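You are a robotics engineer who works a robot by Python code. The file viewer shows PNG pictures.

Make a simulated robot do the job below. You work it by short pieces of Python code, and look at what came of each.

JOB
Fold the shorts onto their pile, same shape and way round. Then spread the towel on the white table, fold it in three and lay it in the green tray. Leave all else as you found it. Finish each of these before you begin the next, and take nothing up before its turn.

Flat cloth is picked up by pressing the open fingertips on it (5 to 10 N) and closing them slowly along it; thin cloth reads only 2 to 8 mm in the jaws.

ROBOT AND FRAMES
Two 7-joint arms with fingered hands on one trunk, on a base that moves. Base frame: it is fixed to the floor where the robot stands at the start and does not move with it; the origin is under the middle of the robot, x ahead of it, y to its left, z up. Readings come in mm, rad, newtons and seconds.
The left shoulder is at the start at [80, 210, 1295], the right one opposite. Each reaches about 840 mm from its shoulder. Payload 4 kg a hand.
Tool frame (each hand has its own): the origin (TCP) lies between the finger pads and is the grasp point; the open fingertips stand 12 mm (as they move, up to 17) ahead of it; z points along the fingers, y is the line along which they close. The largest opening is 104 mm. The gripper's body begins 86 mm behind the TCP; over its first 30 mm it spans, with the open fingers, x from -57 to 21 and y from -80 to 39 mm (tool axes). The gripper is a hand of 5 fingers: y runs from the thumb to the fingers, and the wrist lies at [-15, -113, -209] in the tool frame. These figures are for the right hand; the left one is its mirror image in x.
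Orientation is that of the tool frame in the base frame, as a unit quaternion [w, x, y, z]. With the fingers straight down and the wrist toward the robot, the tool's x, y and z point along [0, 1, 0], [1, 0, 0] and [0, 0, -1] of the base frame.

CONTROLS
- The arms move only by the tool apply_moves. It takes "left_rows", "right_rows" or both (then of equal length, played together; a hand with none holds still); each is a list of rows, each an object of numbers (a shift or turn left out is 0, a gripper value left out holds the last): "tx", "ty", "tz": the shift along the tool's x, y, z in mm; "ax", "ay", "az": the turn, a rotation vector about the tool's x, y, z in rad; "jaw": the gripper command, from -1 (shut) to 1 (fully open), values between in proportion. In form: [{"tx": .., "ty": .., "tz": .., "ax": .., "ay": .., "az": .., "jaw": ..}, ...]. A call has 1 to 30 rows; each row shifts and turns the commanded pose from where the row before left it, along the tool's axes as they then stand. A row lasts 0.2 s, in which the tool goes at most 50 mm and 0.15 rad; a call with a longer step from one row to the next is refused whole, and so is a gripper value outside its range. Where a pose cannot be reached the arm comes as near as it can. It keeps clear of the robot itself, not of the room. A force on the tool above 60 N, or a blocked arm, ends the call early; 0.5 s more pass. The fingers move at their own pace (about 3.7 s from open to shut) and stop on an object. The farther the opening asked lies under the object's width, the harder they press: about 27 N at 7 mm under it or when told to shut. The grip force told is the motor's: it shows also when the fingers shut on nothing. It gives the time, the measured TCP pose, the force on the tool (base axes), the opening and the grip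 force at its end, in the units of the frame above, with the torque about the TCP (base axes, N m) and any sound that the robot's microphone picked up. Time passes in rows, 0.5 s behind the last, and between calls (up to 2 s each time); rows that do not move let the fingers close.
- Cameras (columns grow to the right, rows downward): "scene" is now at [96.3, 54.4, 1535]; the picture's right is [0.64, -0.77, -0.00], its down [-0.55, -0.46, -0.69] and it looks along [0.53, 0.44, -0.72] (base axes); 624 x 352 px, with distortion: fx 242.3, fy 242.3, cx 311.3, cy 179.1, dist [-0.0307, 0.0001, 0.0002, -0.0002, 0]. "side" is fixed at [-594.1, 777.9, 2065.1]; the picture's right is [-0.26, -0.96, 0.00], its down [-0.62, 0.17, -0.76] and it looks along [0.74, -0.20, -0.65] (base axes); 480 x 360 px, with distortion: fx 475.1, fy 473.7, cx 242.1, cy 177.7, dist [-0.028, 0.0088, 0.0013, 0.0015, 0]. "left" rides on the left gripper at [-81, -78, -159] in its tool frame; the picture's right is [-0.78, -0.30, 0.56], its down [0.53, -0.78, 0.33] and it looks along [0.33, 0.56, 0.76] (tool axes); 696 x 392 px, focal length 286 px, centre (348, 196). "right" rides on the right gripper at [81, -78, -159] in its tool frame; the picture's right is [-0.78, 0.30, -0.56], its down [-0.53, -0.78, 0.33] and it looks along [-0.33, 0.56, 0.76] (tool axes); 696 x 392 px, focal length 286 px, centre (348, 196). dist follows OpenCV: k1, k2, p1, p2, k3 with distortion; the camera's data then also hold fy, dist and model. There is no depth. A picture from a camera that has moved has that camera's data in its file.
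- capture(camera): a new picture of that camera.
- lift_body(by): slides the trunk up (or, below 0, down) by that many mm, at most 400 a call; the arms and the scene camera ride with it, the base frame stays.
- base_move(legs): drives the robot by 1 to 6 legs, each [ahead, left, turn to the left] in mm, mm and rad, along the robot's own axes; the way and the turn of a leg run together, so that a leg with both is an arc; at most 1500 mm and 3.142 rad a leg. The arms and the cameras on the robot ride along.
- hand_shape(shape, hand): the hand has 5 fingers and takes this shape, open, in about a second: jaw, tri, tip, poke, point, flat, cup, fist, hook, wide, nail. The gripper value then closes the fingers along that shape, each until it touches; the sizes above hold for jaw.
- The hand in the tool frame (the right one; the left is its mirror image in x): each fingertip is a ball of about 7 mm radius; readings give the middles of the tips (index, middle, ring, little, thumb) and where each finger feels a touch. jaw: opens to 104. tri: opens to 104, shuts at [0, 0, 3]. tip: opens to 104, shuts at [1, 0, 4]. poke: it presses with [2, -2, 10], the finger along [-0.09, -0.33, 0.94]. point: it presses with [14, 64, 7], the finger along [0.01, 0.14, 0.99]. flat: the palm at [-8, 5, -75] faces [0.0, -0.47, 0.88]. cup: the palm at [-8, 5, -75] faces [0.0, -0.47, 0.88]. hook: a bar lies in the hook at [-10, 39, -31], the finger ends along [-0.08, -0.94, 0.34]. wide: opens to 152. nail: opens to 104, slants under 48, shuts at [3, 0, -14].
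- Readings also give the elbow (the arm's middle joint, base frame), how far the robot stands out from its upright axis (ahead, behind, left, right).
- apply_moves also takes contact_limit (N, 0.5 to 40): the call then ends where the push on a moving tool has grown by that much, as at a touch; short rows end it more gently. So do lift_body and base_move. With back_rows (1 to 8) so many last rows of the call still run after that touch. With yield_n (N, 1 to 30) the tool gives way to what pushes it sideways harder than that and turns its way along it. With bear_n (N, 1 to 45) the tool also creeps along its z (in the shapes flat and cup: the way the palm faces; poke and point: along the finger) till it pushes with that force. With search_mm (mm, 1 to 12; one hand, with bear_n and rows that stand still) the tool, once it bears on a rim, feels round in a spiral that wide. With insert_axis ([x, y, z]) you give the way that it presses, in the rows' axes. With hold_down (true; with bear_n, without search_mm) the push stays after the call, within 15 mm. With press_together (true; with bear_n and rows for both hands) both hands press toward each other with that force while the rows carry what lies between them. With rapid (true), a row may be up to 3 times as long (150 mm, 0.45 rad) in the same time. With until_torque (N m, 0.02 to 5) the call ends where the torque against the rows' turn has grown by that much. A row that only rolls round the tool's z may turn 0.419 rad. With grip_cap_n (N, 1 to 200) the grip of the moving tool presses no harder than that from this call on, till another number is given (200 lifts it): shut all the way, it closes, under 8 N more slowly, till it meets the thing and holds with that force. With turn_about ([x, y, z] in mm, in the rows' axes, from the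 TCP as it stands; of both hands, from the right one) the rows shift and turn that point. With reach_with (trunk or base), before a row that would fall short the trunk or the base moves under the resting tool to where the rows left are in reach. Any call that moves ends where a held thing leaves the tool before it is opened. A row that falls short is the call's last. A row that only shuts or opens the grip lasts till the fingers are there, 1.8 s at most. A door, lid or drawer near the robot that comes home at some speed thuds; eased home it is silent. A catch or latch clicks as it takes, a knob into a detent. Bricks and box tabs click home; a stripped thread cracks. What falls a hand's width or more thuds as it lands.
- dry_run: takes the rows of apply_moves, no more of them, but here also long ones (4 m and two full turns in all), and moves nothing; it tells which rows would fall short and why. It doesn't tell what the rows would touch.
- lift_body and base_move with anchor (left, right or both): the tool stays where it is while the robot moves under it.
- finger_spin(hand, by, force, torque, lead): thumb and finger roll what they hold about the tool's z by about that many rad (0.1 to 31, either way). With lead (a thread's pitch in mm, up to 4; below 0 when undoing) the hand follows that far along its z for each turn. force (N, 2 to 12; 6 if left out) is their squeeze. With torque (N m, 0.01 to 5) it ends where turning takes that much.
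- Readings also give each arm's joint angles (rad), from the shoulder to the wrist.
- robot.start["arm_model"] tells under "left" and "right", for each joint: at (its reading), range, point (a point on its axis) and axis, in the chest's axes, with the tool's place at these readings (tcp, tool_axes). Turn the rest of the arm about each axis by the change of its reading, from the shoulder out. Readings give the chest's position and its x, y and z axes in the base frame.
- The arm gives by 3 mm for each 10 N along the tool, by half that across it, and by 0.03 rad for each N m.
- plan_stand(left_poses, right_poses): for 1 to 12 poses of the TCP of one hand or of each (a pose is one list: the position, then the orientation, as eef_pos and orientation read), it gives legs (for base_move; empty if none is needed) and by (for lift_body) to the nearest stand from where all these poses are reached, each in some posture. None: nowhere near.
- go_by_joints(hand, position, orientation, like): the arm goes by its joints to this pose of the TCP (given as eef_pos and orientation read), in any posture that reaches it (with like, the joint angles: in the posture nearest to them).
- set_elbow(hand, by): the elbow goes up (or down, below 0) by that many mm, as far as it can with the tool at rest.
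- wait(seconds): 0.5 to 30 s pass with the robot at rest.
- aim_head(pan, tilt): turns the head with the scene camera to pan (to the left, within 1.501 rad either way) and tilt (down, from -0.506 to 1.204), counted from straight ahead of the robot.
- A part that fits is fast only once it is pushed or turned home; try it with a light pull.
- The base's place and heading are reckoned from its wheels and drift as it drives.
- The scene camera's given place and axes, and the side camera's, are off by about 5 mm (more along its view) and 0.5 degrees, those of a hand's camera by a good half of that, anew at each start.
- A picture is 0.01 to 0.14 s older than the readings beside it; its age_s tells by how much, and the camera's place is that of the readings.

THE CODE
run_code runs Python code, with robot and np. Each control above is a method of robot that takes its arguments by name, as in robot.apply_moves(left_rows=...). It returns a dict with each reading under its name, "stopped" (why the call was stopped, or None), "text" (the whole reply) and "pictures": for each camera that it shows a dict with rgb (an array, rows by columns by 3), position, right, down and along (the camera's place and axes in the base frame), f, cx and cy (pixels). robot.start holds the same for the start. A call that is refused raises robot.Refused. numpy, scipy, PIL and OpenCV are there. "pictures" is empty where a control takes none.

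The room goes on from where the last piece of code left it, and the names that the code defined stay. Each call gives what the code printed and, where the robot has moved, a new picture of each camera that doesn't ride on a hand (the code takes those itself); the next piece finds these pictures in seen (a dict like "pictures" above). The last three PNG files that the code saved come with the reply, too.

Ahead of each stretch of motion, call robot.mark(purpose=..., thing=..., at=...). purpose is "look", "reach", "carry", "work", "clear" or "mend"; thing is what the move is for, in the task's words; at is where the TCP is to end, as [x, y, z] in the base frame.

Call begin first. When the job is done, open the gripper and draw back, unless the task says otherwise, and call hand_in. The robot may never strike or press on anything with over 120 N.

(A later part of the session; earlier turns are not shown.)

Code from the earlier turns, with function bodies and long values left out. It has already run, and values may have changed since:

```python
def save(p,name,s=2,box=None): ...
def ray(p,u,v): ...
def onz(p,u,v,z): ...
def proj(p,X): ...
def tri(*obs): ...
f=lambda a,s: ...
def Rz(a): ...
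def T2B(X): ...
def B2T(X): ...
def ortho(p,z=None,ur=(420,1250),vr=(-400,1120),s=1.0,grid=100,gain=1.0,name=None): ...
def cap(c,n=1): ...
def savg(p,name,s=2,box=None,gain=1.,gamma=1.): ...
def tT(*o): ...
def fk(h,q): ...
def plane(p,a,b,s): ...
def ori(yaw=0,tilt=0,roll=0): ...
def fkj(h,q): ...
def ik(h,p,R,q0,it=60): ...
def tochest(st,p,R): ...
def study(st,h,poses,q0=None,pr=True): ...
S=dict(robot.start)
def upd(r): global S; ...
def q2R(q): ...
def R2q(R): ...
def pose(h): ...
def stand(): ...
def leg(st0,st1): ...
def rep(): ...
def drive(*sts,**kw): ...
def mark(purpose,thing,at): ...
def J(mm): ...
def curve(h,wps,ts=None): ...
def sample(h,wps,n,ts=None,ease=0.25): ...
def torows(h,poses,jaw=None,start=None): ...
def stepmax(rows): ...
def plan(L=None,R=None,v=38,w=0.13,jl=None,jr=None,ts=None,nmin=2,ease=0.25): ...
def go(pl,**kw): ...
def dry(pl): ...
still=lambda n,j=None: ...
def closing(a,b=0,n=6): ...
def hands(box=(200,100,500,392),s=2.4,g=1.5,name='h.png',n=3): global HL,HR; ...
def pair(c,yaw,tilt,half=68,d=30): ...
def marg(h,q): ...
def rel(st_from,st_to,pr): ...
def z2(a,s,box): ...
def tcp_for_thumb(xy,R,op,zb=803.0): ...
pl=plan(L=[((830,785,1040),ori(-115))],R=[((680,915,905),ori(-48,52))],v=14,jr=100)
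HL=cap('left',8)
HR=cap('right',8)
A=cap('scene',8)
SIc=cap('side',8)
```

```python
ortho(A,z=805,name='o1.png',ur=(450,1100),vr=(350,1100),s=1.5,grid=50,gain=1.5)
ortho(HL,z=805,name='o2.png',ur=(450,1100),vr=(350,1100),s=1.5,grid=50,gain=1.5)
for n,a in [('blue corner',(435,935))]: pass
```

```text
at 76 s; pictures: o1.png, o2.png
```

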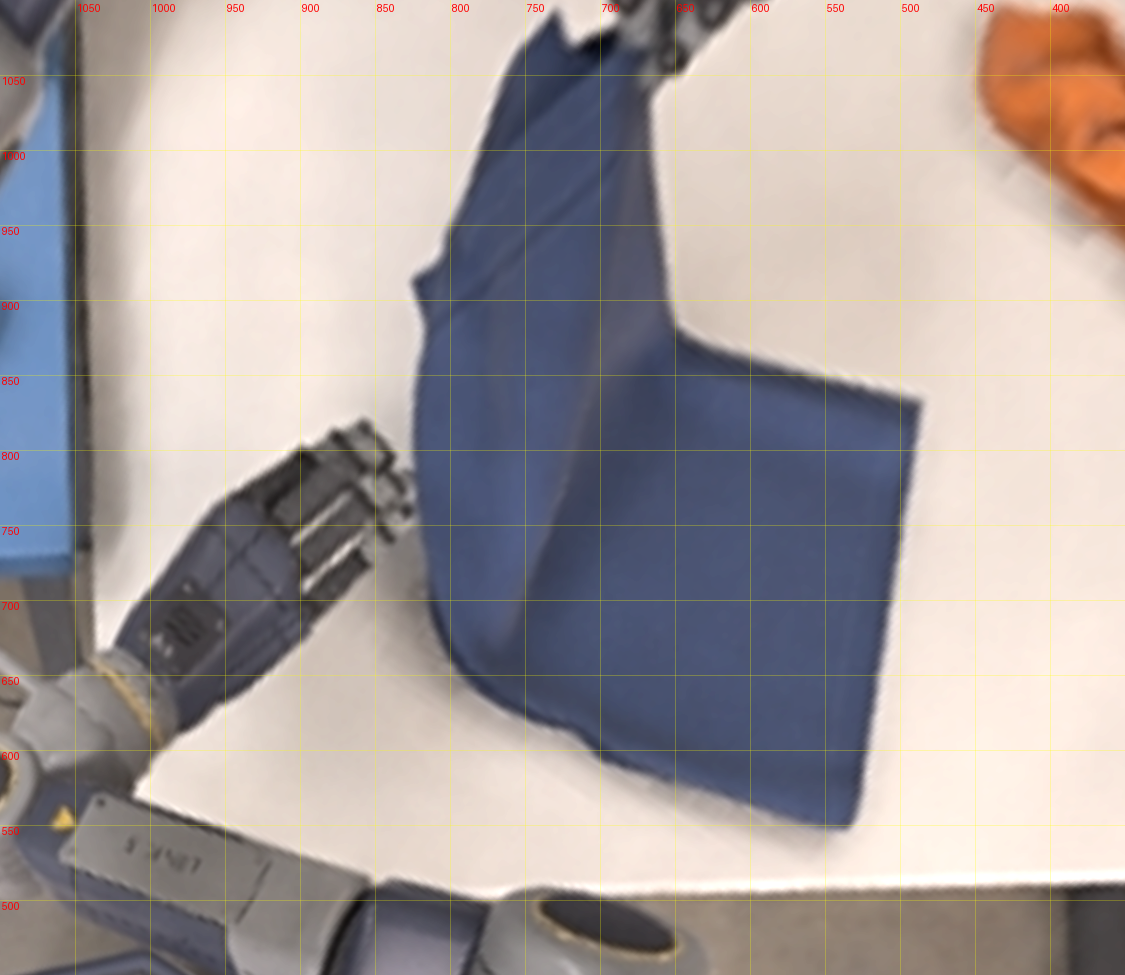

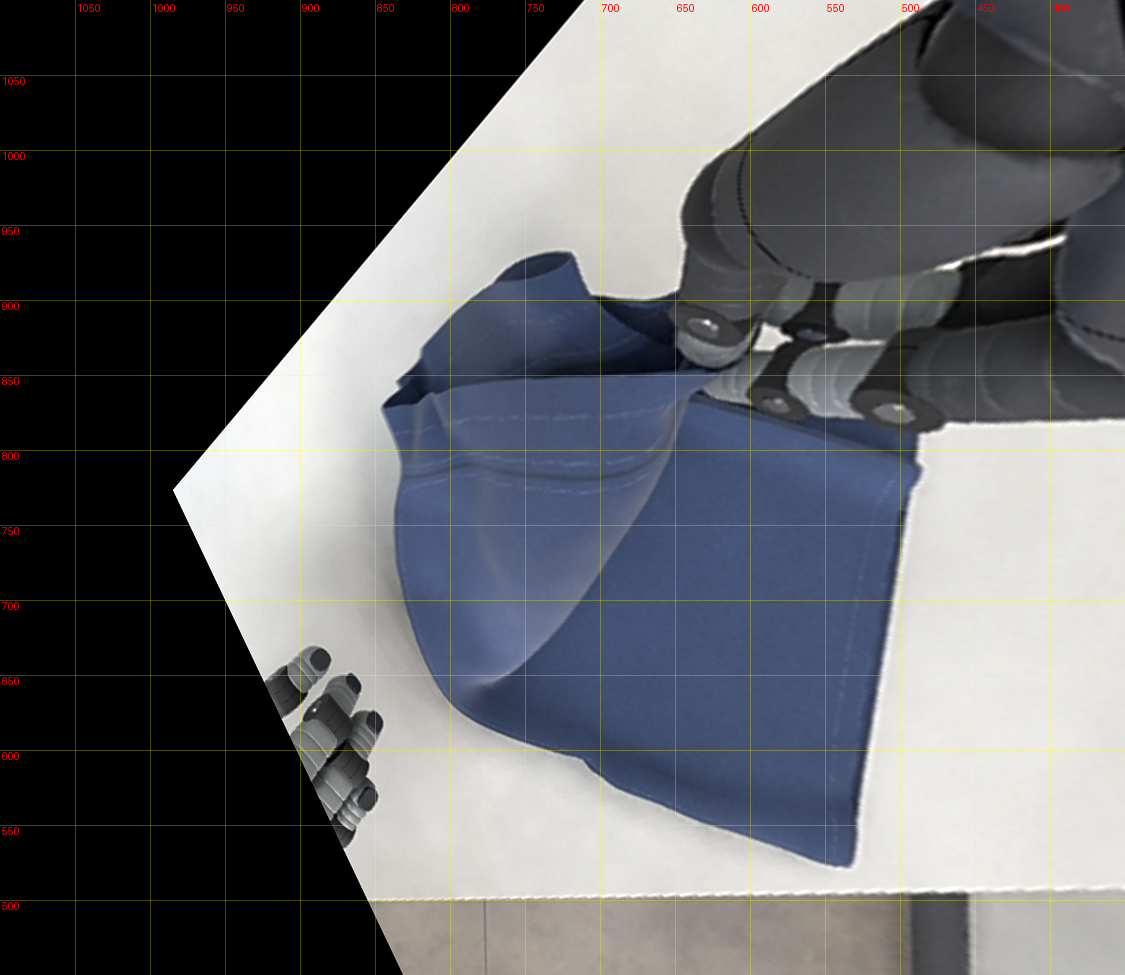

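```python
pl=plan(L=[((838,862,978),ori(-120)),((846,915,908),ori(-120)),((856,938,846),ori(-120))],R=[((665,930,910),ori(-52,30)),((668,945,905),ori(-57,12)),((690,962,885),ori(-60,5))],ts=[.4,.75,1],v=14,jr=62); dry(pl)
r=go(pl); rep()
HL=cap('left',8);HR=cap('right',8);A=cap('scene',8)
savg(HL,'l.png',3.2,(260,0,696,392),2.2);savg(HR,'r.png',3.2,(80,0,460,392),2.2)
```

```text
23 rows every row is in reach
left fingertips at the last pose, as now bent (base frame): [[623.0, 1090.0, 840.0], [644.0, 1091.0, 844.0], [662.0, 1089.0, 846.0], [675.0, 1083.0, 858.0], [631.0, 1099.0, 847.0]]
right fingertips at the last pose, as now bent (base frame): [[512.0, 1049.0, 888.0], [500.0, 1037.0, 887.0], [488.0, 1026.0, 891.0], [474.0, 1018.0, 908.0], [432.0, 1129.0, 878.0]]
t 81.2 stopped None stand [ 284.6 1051.3  -33.1 1295.8]
left [855.5 938.3 845.8] z [ 0. -0. -1.] y [-0.5  -0.87  0.  ] F [-1.5 -0.9  1.6] open 0.0 grip 26.7 elb [ 661. 1180. 1069.] q [ 0.5   0.77 -0.6   0.78  1.05 -1.5  -1.66]
right [690.8 962.2 885.6] z [ 0.05 -0.08 -1.  ] y [ 0.5  -0.86  0.09] F [ 0.9  0.8 -0.3] open 62.1 grip 0.0 elb [ 421.  837. 1061.] q [-0.68  0.71 -0.89  1.09 -0.18 -1.81  1.81]
at 81 s; pictures: scene, side, l.png, r.png
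```

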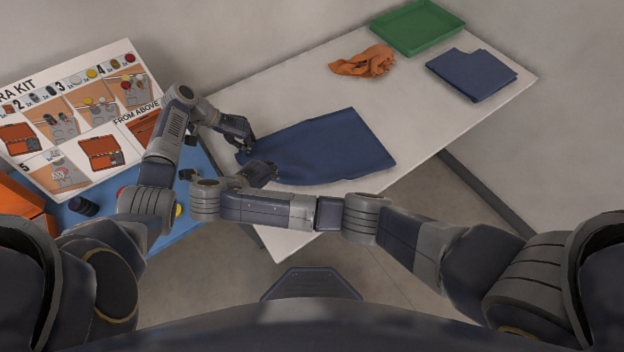

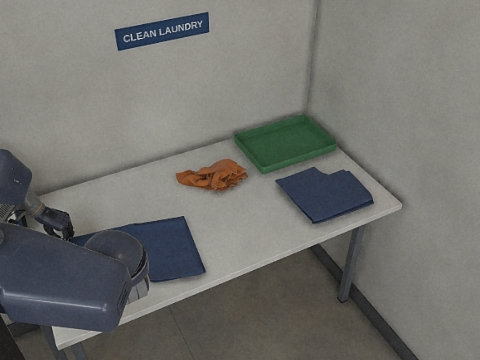

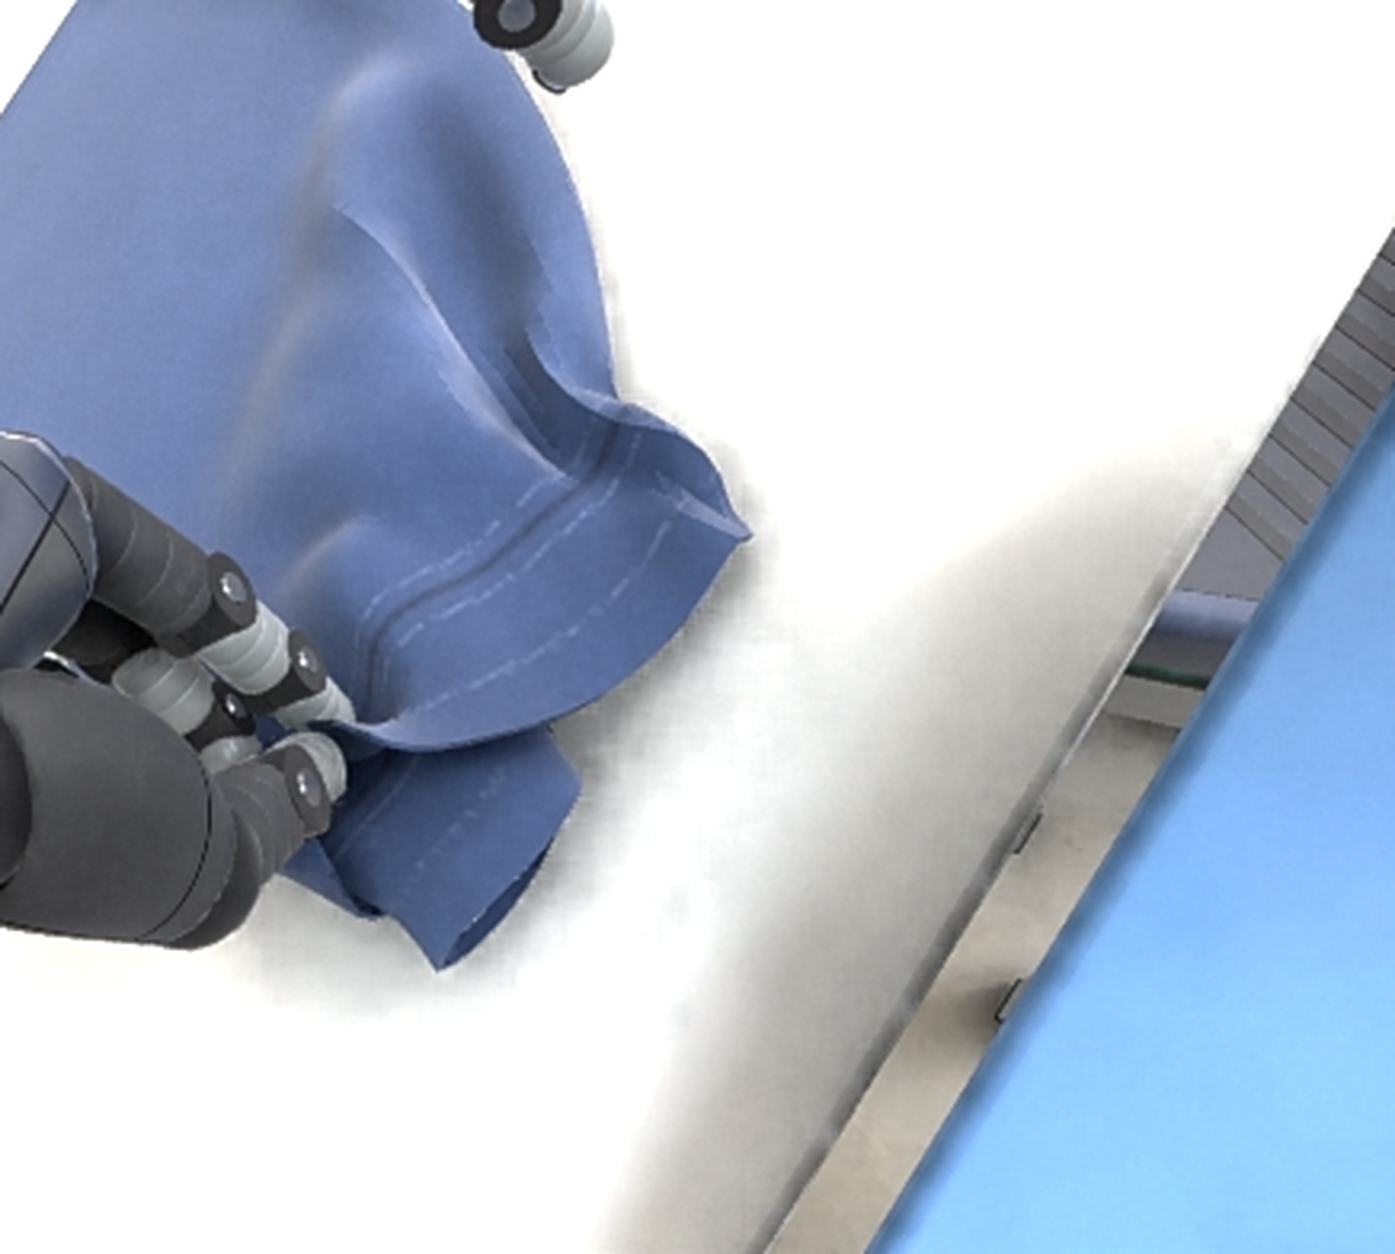

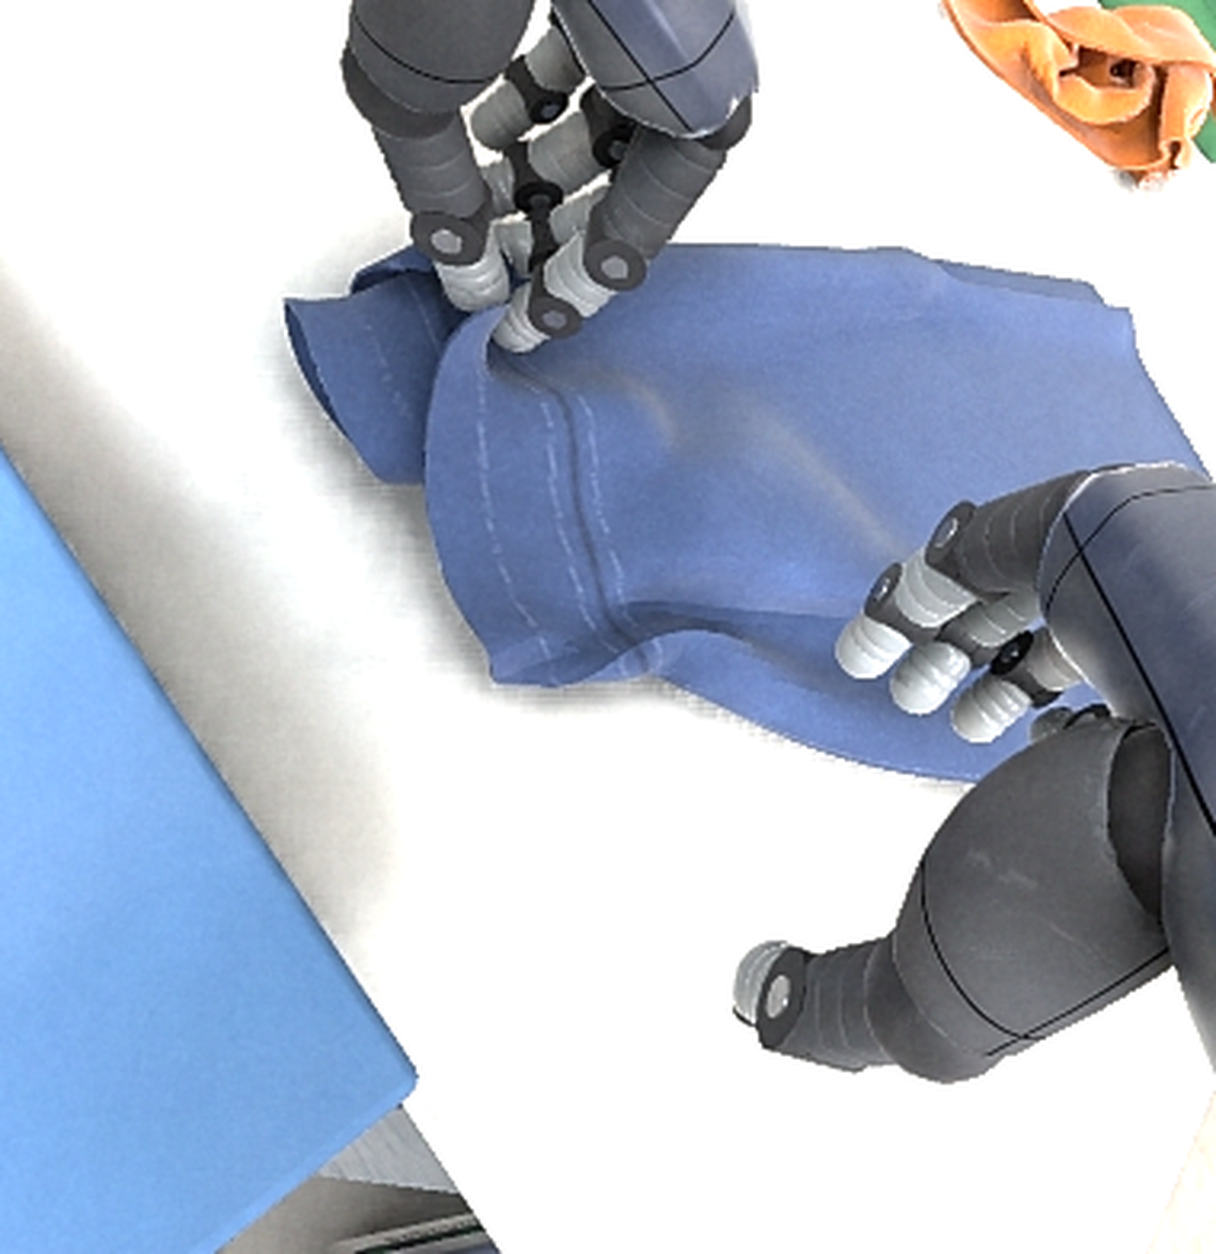

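```python
for st in [(290,800,-40,1295),(310,780,-35,1295),(330,800,-45,1295)]:
    print(st)
    study(st,'left',[((848,800,1040),ori(-105)),((850,680,1065),ori(-95)),((835,530,990),ori(-85)),((822,438,845),ori(-75,-5)),((815,390,870),ori(-70,0))],[0.19,1.09,-0.55,0.9,1.1,-1.59,-1.08])
    study(st,'left',[((845,670,830),ori(-100))],[0.5,.77,-.6,.78,1.05,-1.5,-1.6])
    study(st,'right',[((880,520,835),ori(-10,10)),((640,450,830),ori(-10,10)),((610,705,830),ori(-65))],S['right_joint angles'])
```

```text
(290, 800, -40, 1295)
l [ 848  800 1040] err 0.1 [ 1.3   0.96 -1.    1.51  1.48 -1.74 -1.09] elb [ 671. 1058. 1113.]
l [ 850  680 1065] err 0.0 [ 1.04  1.06 -1.05  1.51  1.41 -1.5  -0.68] elb [ 721. 1013. 1141.]
l [835 530 990] err 0.0 [ 0.66  1.01 -1.15  1.29  1.13 -1.15 -0.36] elb [ 735.  918. 1130.]
l [822 438 845] err 0.0 [ 0.19  0.96 -1.15  0.69  1.   -0.8  -0.22] elb [ 705.  809. 1118.]
l [815 390 870] err 0.0 [ 0.1   1.   -1.13  0.66  0.91 -0.72 -0.02] elb [ 699.  784. 1127.]
l [845 670 830] err 0.0 [ 0.74  0.52 -0.61  1.11  0.91 -1.36 -1.33] elb [ 618.  927. 1027.]
r [880 520 835] err 0.0 [-0.45  1.01 -1.03  0.28  0.53 -0.39  0.48] elb [ 451.  511. 1127.]
r [640 450 830] err 0.0 [ 0.9   0.37 -1.53  1.49  0.27 -0.7   0.13] elb [ 192.  481. 1015.]
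r [610 705 830] err 0.0 [-0.69  0.53 -0.94  1.2  -0.18 -1.79  1.92] elb [ 356.  570. 1031.]
(310, 780, -35, 1295)
l [ 848  800 1040] err 0.1 [ 1.26  0.96 -1.03  1.55  1.49 -1.73 -1.07] elb [ 674. 1062. 1112.]
l [ 850  680 1065] err 0.0 [ 0.99  1.06 -1.08  1.56  1.42 -1.49 -0.66] elb [ 727. 1017. 1141.]
l [835 530 990] err 0.0 [ 0.59  1.01 -1.19  1.34  1.12 -1.15 -0.32] elb [ 744.  921. 1130.]
l [822 438 845] err 0.0 [ 0.14  0.95 -1.19  0.76  0.97 -0.8  -0.17] elb [ 716.  814. 1115.]
l [815 390 870] err 0.0 [ 0.04  0.99 -1.16  0.73  0.87 -0.73  0.04] elb [ 710.  788. 1124.]
l [845 670 830] err 0.0 [ 0.69  0.48 -0.63  1.16  0.9  -1.37 -1.31] elb [ 618.  927. 1023.]
r [880 520 835] err 0.0 [-0.2   0.86 -1.1   0.68  0.25 -0.56  0.73] elb [ 449.  457. 1094.]
r [640 450 830] err 0.0 [ 1.4   0.34 -1.94  1.64  0.19 -0.7   0.17] elb [ 191.  477. 1013.]
r [610 705 830] err 0.1 [ 1.17 -0.51 -2.08  1.27 -1.09 -1.51  1.53] elb [ 266.  698. 1027.]
(330, 800, -45, 1295)
l [ 848  800 1040] err 0.0 [ 1.56  0.9  -1.08  1.72  1.51 -1.76 -1.03] elb [ 684. 1063. 1100.]
l [ 850  680 1065] err 0.0 [ 1.26  1.01 -1.12  1.74  1.41 -1.51 -0.58] elb [ 747. 1022. 1129.]
l [835 530 990] err 0.0 [ 0.84  0.95 -1.24  1.52  1.05 -1.18 -0.22] elb [ 772.  925. 1116.]
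l [822 438 845] err 0.0 [ 0.4   0.87 -1.25  0.98  0.83 -0.85 -0.  ] elb [ 749.  825. 1098.]
l [815 390 870] err 0.0 [ 0.28  0.9  -1.2   0.95  0.71 -0.81  0.2 ] elb [ 745.  798. 1104.]
l [845 670 830] err 0.0 [ 0.92  0.33 -0.61  1.34  0.81 -1.44 -1.32] elb [ 613.  914. 1006.]
r [880 520 835] err 0.0 [-0.39  0.94 -1.11  0.51  0.42 -0.47  0.59] elb [ 448.  489. 1110.]
r [640 450 830] err 0.0 [ 1.01  0.36 -1.67  1.55  0.32 -0.69  0.06] elb [ 193.  494. 1015.]
r [610 705 830] err 0.1 [ 1.04 -0.52 -2.    1.3  -1.11 -1.43  1.43] elb [ 255.  736. 1030.]
at 81 s; pictures: none, as the robot has not moved
```

```python
mark('work','shorts',(822,438,845))
pl=plan(L=[((850,905,925),ori(-118)),((848,800,1035),ori(-108))],R=[((630,930,920),ori(-48,8)),((560,900,950),ori(-33,10))],ts=[.4,1],v=20)
r=go(pl); rep()
r=drive((315,790,-41),anchor='left'); rep()
pl=plan(L=[((852,690,1052),ori(-96)),((845,570,1010),ori(-86))],ts=[.5,1],v=20); dry(pl)
r=go(pl); rep()
HL=cap('left',6);HR=cap('right',6);A=cap('scene',6)
savg(HL,'l.png',2,None,1.8);savg(HR,'r.png',2,None,1.8);savg(A,'c.png',4,(150,40,480,260),1.8)
```

```text
t 84.8 stopped None stand [ 284.6 1051.3  -33.1 1295.3]
left [ 847.7  798.4 1034.7] z [-0.  0. -1.] y [-0.31 -0.95 -0.  ] F [-1.8  1.4 -1.7] open 0.0 grip 27.4 elb [ 707. 1109. 1136.] q [ 0.24  1.07 -0.55  0.93  1.06 -1.56 -1.  ]
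right [559.5 899.2 949.4] z [ 0.15 -0.09 -0.98] y [ 0.83 -0.54  0.17] F [-0.4 -0.  -0.7] open 62.1 grip 0.0 elb [ 239.  774. 1001.] q [ 0.56  0.18 -1.87  2.03 -0.63 -1.7   1.15]
t 90.8 stopped None stand [ 307.6  791.6  -41.  1295.6]
left [ 847.3  803.6 1034.6] z [-0.01  0.   -1.  ] y [-0.3  -0.95  0.  ] F [-1.5  0.1 -2.1] open 0.0 grip 26.8 elb [ 672.  998. 1064.] q [ 1.19  0.74 -0.65  1.6   1.24 -2.01 -1.16]
right [565.6 604.3 949.9] z [ 0.13 -0.11 -0.99] y [ 0.75 -0.64  0.17] F [ 0.5 -0.4 -1.1] open 62.1 grip 0.0 elb [ 232.  520. 1001.] q [ 0.56  0.18 -1.86  2.03 -0.62 -1.7   1.14]
16 rows every row is in reach
left fingertips at the last pose, as now bent (base frame): [[698.0, 722.0, 1004.0], [715.0, 734.0, 1008.0], [731.0, 743.0, 1010.0], [745.0, 745.0, 1022.0], [700.0, 734.0, 1011.0]]
t 94.5 stopped None stand [ 307.6  791.7  -41.  1294.9]
left [ 844.7  568.9 1009.6] z [-0. -0. -1.] y [ 0.07 -1.    0.  ] F [-1.8  2.2 -0.8] open 0.0 grip 26.9 elb [ 721.  921. 1084.] q [ 0.74  0.83 -0.92  1.51  0.98 -1.4  -0.44]
right [565.4 603.7 949.8] z [ 0.13 -0.11 -0.99] y [ 0.75 -0.64  0.17] F [ 0.5 -0.2 -0.6] open 62.1 grip 0.1 elb [ 231.  522. 1000.] q [ 0.56  0.17 -1.86  2.03 -0.63 -1.7   1.14]
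at 95 s; pictures: scene, side, l.png, r.png, c.png
```

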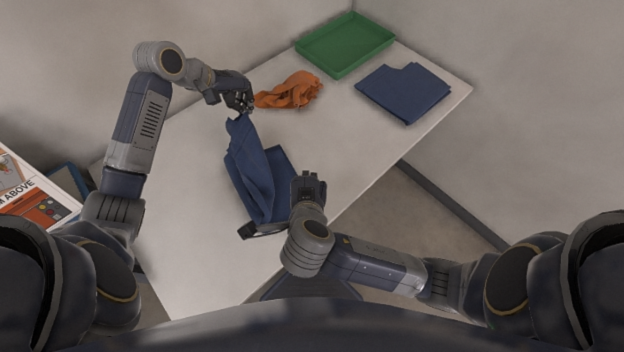

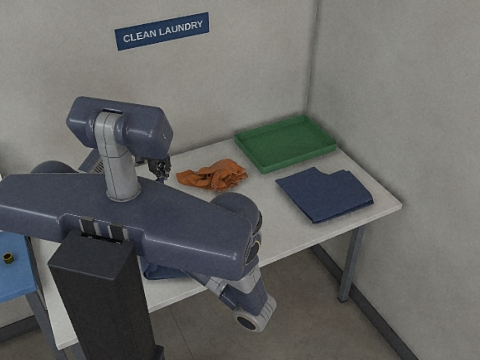

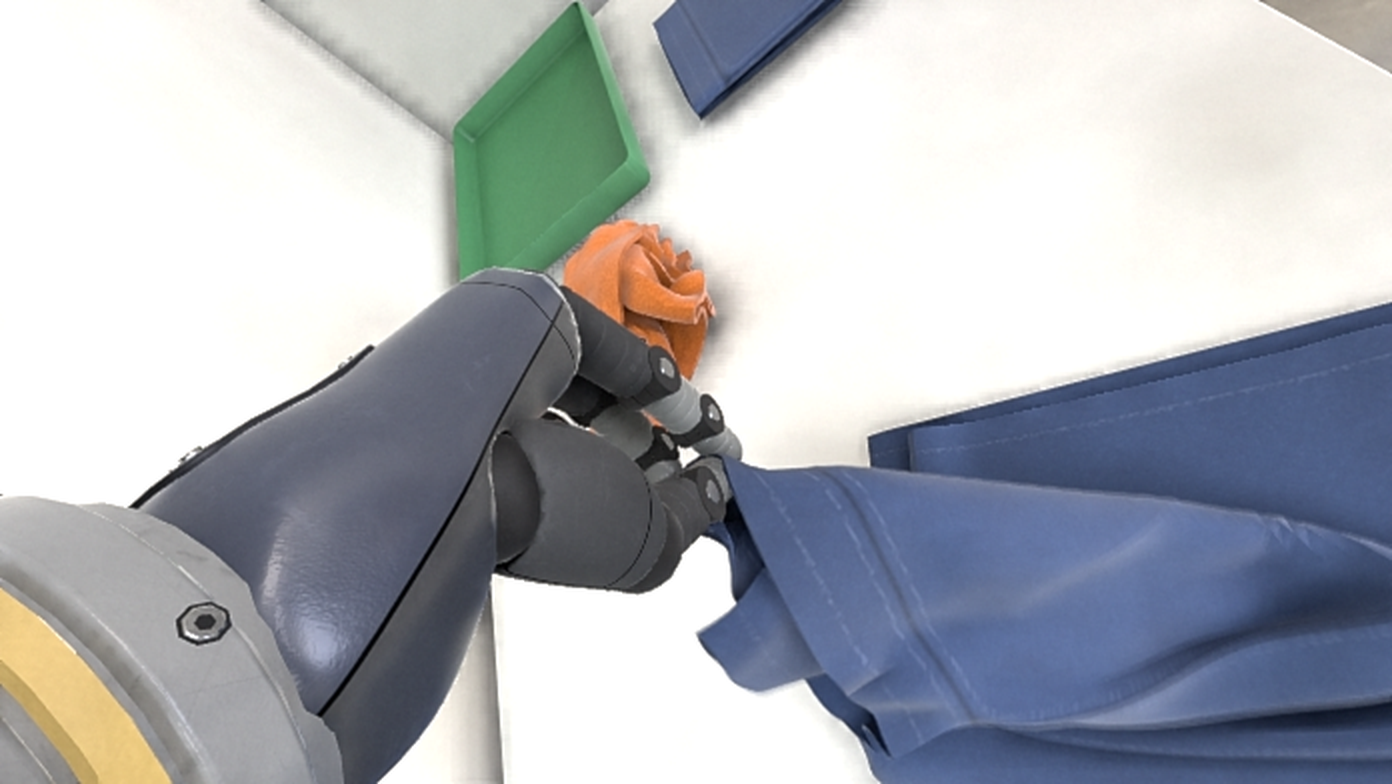

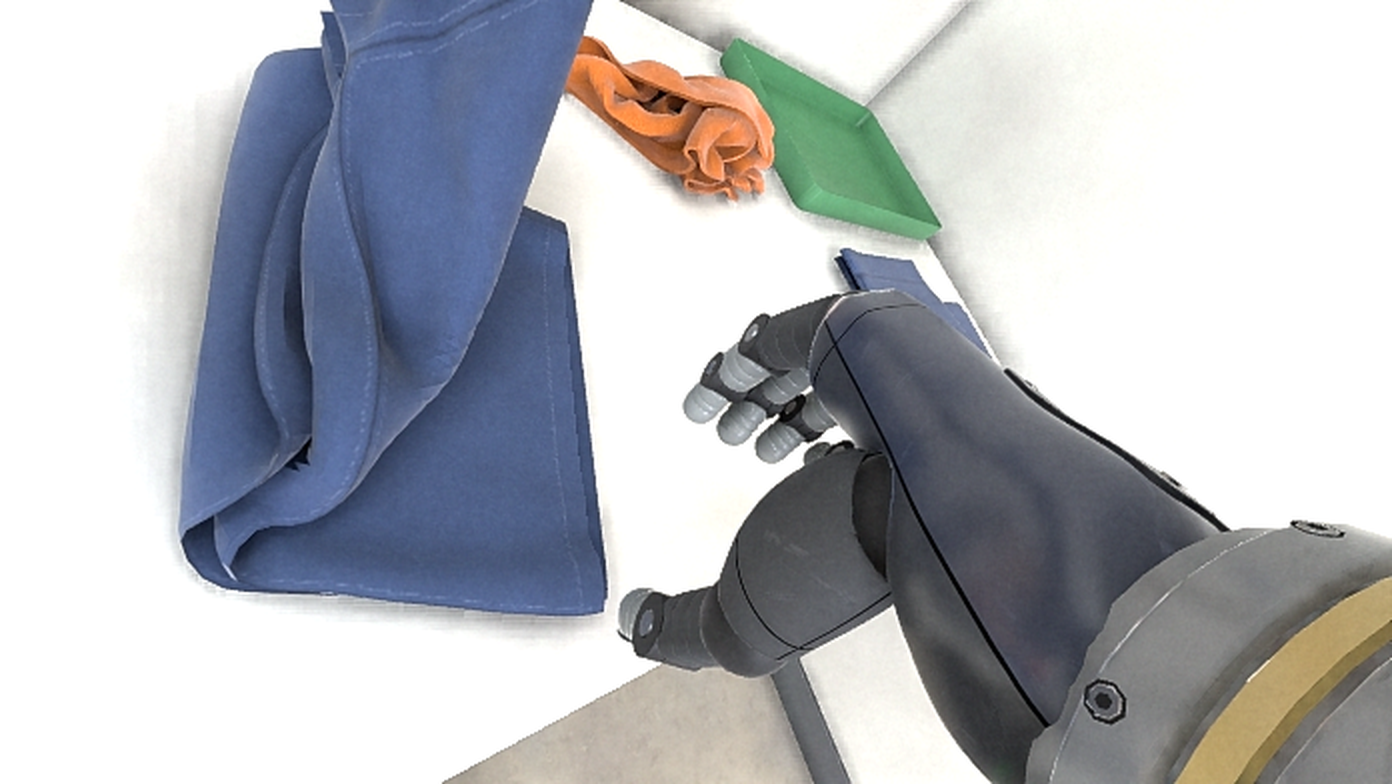

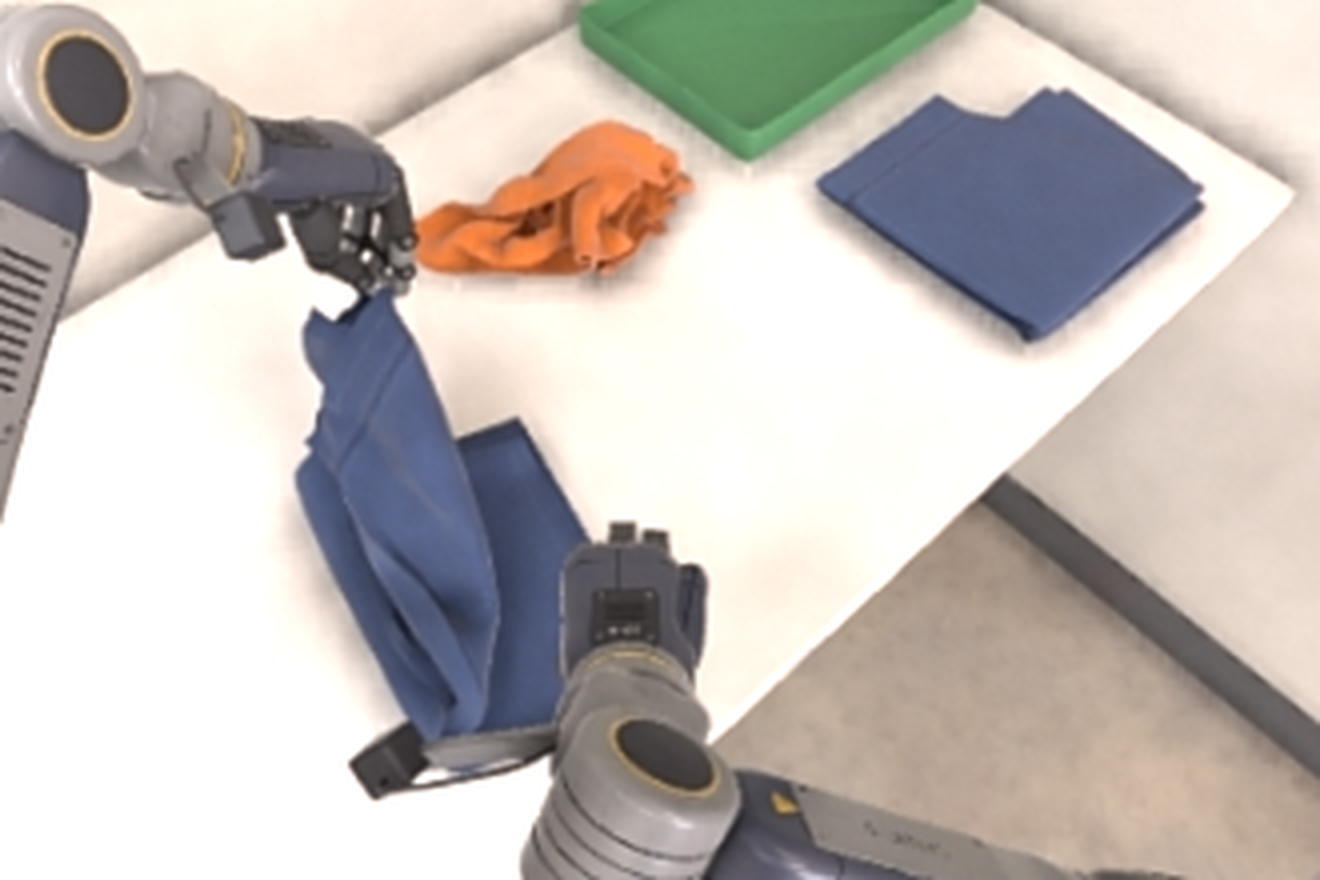

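```python
ortho(A,z=805,name='o1.png',ur=(450,1100),vr=(250,850),s=1.5,grid=50,gain=1.5)
ortho(HR,z=805,name='o2.png',ur=(450,1100),vr=(250,850),s=1.5,grid=50,gain=1.5)
print(B2T(onz(HL,*f((868,437),2),805)),tT((HL,*f((868,437),2)),(HR,*f((566,222),2))))
print('top corner',tT((HL,*f((890,757),2)),(A,*z2((308,441),4,(150,40)))))
```

```text
[824.25852861 489.65342369 805.        ] (array([825., 490., 804.]), [1.0, 1.0])
top corner (array([848., 657., 917.]), [1.5, 1.5])
at 95 s; pictures: o1.png, o2.png
```

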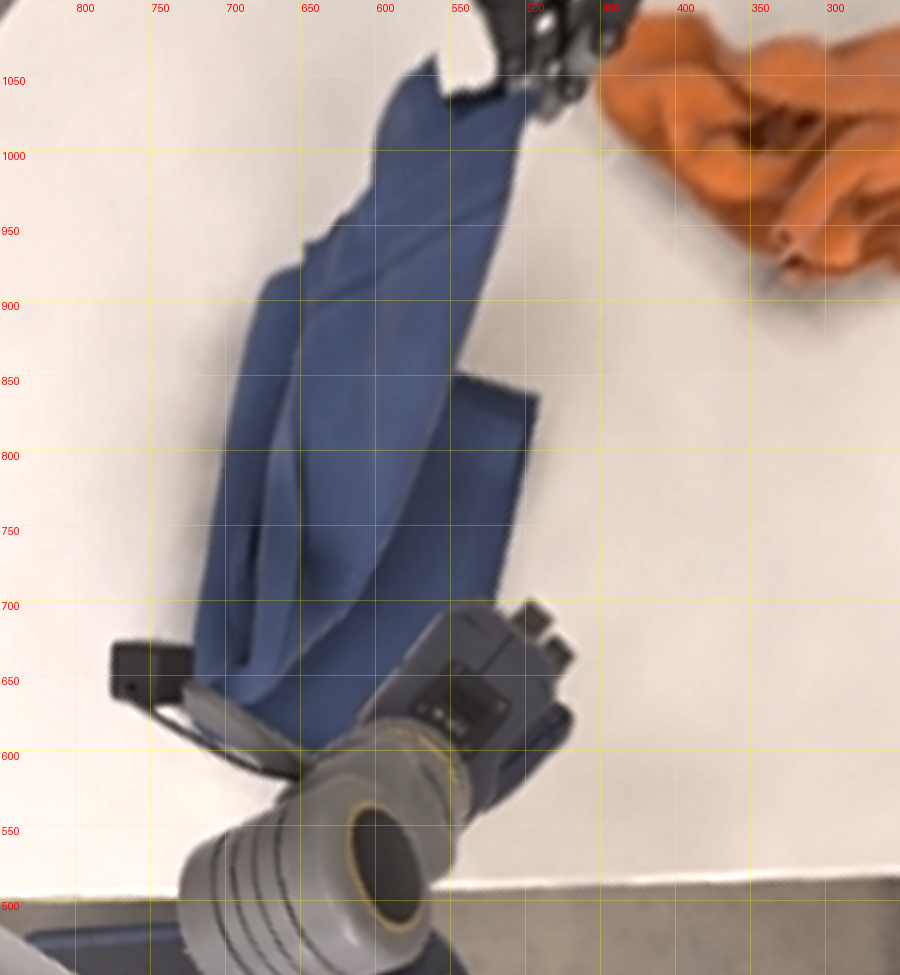

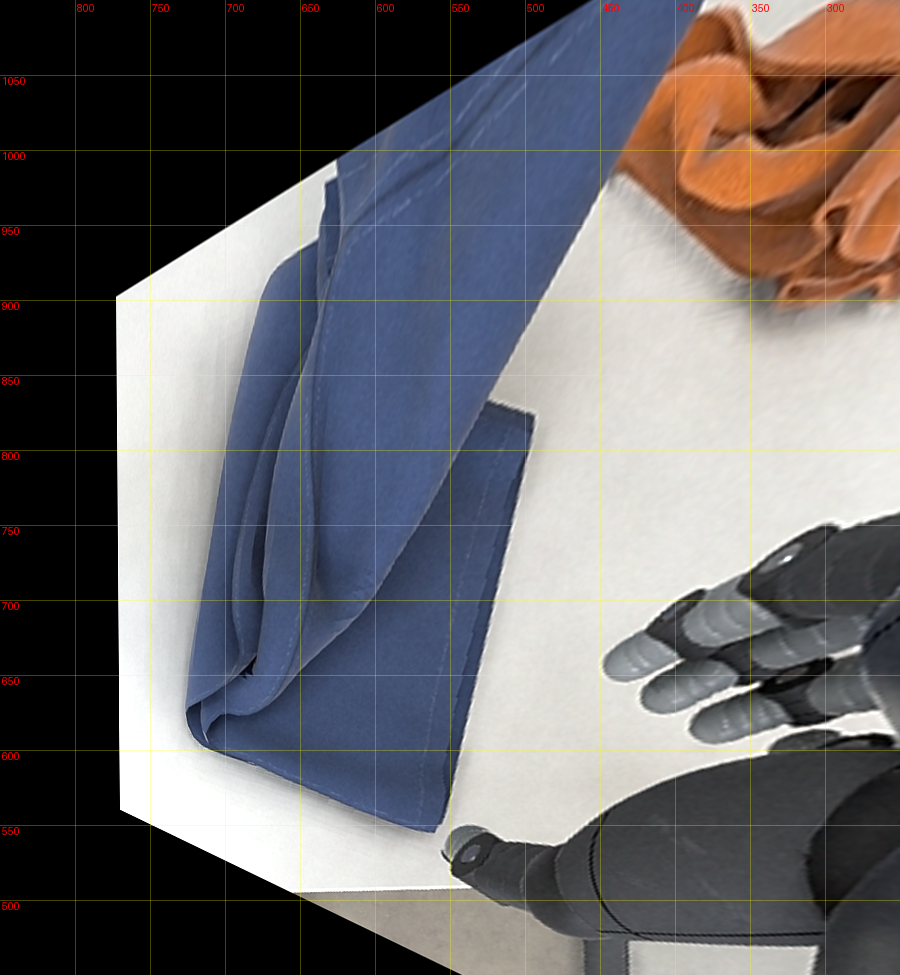

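```python
pl=plan(L=[((838,505,930),ori(-86)),((829,452,842),ori(-86,-8))],R=[((545,600,955),ori(-41,10)),((530,595,960),ori(-41,10))],ts=[.5,1],v=18); dry(pl)
r=go(plan(L=[((838,505,930),ori(-86)),((829,452,842),ori(-86,-8))],ts=[.5,1],v=18)); rep()
HL=cap('left',6);HR=cap('right',6);A=cap('scene',6)
savg(HL,'l.png',2,None,1.8);savg(HR,'r.png',2,None,1.8);ortho(A,z=815,name='o1.png',ur=(450,1100),vr=(250,850),s=1.5,grid=50,gain=1.7)
```

```text
14 rows every row is in reach
left fingertips at the last pose, as now bent (base frame): [[707.0, 606.0, 834.0], [725.0, 618.0, 840.0], [740.0, 626.0, 842.0], [756.0, 626.0, 854.0], [710.0, 617.0, 843.0]]
right fingertips at the last pose, as now bent (base frame): [[428.0, 681.0, 963.0], [419.0, 666.0, 963.0], [411.0, 653.0, 967.0], [402.0, 640.0, 978.0], [358.0, 713.0, 951.0]]
t 98.5 stopped None stand [ 307.6  791.7  -41.  1294.9]
left [828.6 453.2 842. ] z [-0.01  0.15 -0.99] y [ 0.06 -0.99 -0.15] F [-2.6  2.8  0.7] open 0.0 grip 27.0 elb [ 711.  809. 1092.] q [ 0.22  0.87 -0.93  0.78  0.9  -0.98 -0.49]
right [565.2 603.3 949.8] z [ 0.13 -0.11 -0.99] y [ 0.75 -0.64  0.17] F [ 0.5 -0.2 -0.5] open 62.1 grip 0.2 elb [ 231.  522. 1000.] q [ 0.56  0.17 -1.86  2.03 -0.63 -1.7   1.14]
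at 99 s; pictures: scene, side, l.png, r.png, o1.png
```

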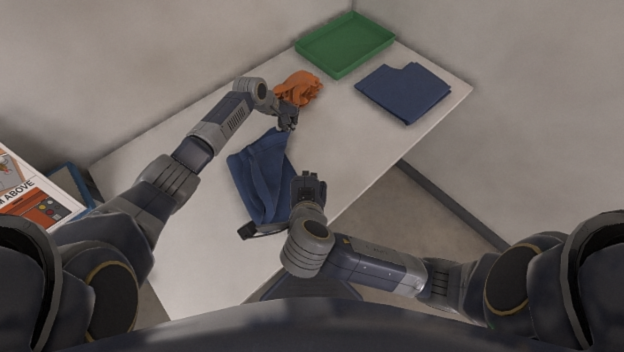

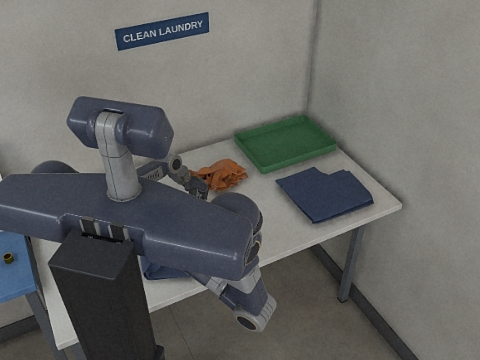

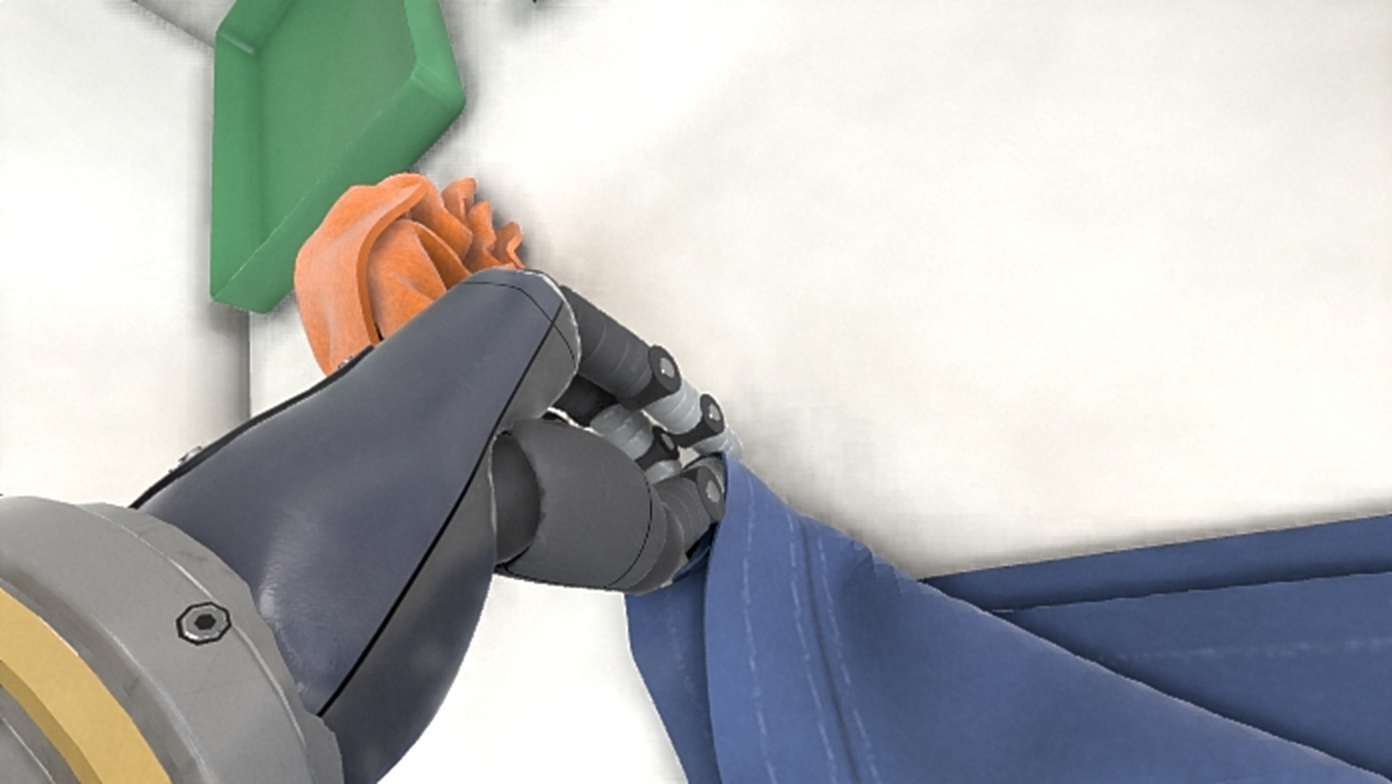

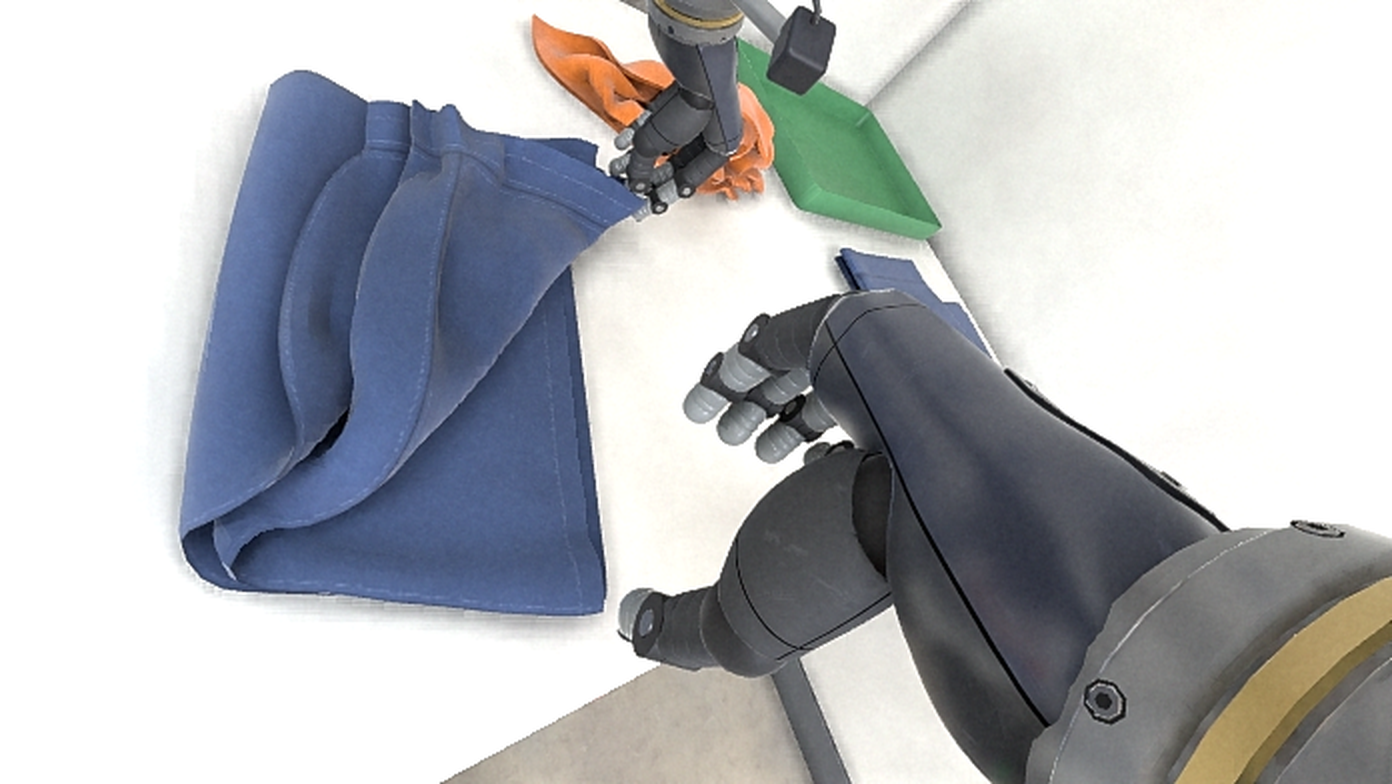

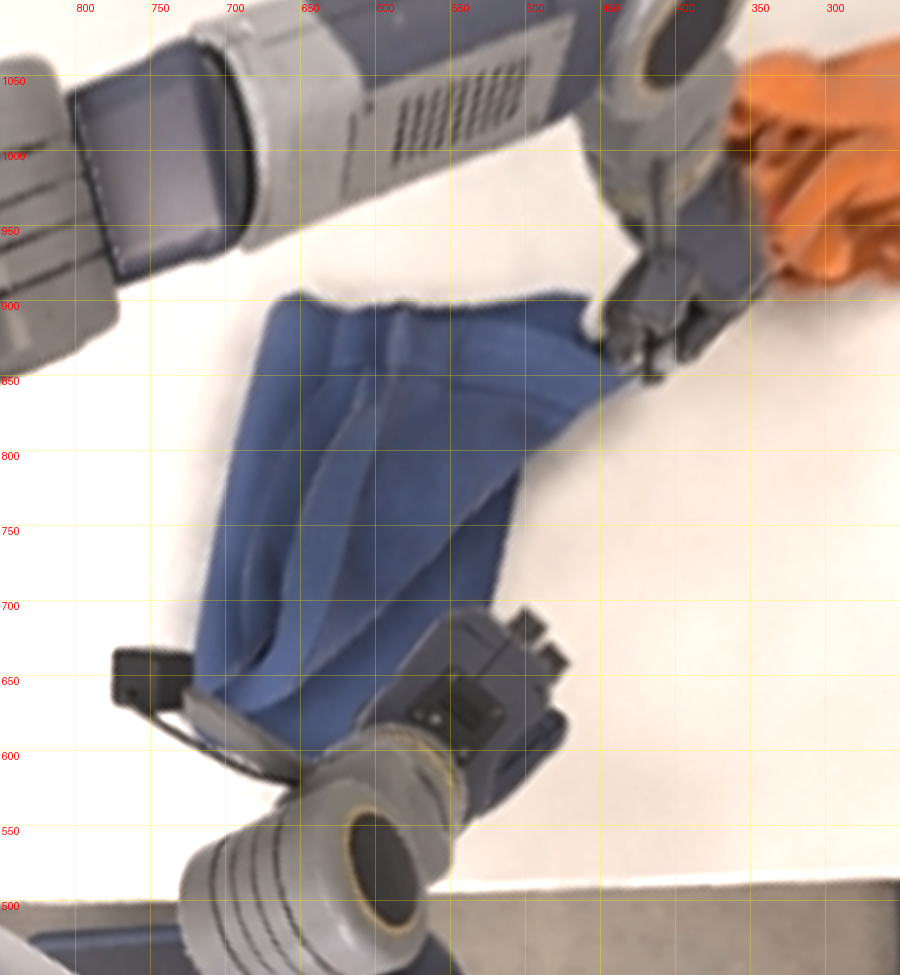

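```python
mark('clear','shorts',(828,425,900))
r=go(plan(L=[((828,440,840),ori(-86,-8))],jl=26,nmin=4))
mark('mend','shorts',(835,690,900))
pl=plan(L=[((826,420,865),ori(-86,-6)),((826,470,940),ori(-90,0)),((835,685,925),ori(-110,8))],v=34,jl=lambda n:[None]*5+[4]*(n-5),nmin=8); dry(pl)
r=go(pl); rep()
HL=cap('left',8);HR=cap('right',8);A=cap('scene',8)
savg(HL,'l.png',2,None,1.8);savg(HR,'r.png',3.4,(70,10,380,330),1.8);savg(A,'c.png',8,(205,110,335,240),1.8)
```

```text
15 rows every row is in reach
left fingertips at the last pose, as now bent (base frame): [[661.0, 826.0, 924.0], [678.0, 825.0, 924.0], [695.0, 823.0, 928.0], [709.0, 820.0, 940.0], [672.0, 867.0, 919.0]]
t 103.3 stopped None stand [ 307.6  791.7  -41.  1296. ]
left [834.9 685.  924.8] z [-0.05 -0.13 -0.99] y [-0.34 -0.93  0.14] F [-1.3 -0.7 -1.6] open 3.6 grip 0.1 elb [ 652.  973. 1043.] q [ 1.09  0.61 -0.92  1.39  1.25 -1.56 -1.29]
right [565.5 603.7 949.8] z [ 0.13 -0.11 -0.99] y [ 0.75 -0.64  0.17] F [ 0.8  0.2 -0.8] open 62.1 grip 0.1 elb [ 232.  520. 1002.] q [ 0.56  0.18 -1.86  2.03 -0.62 -1.7   1.15]
at 103 s; pictures: scene, side, l.png, r.png, c.png
```

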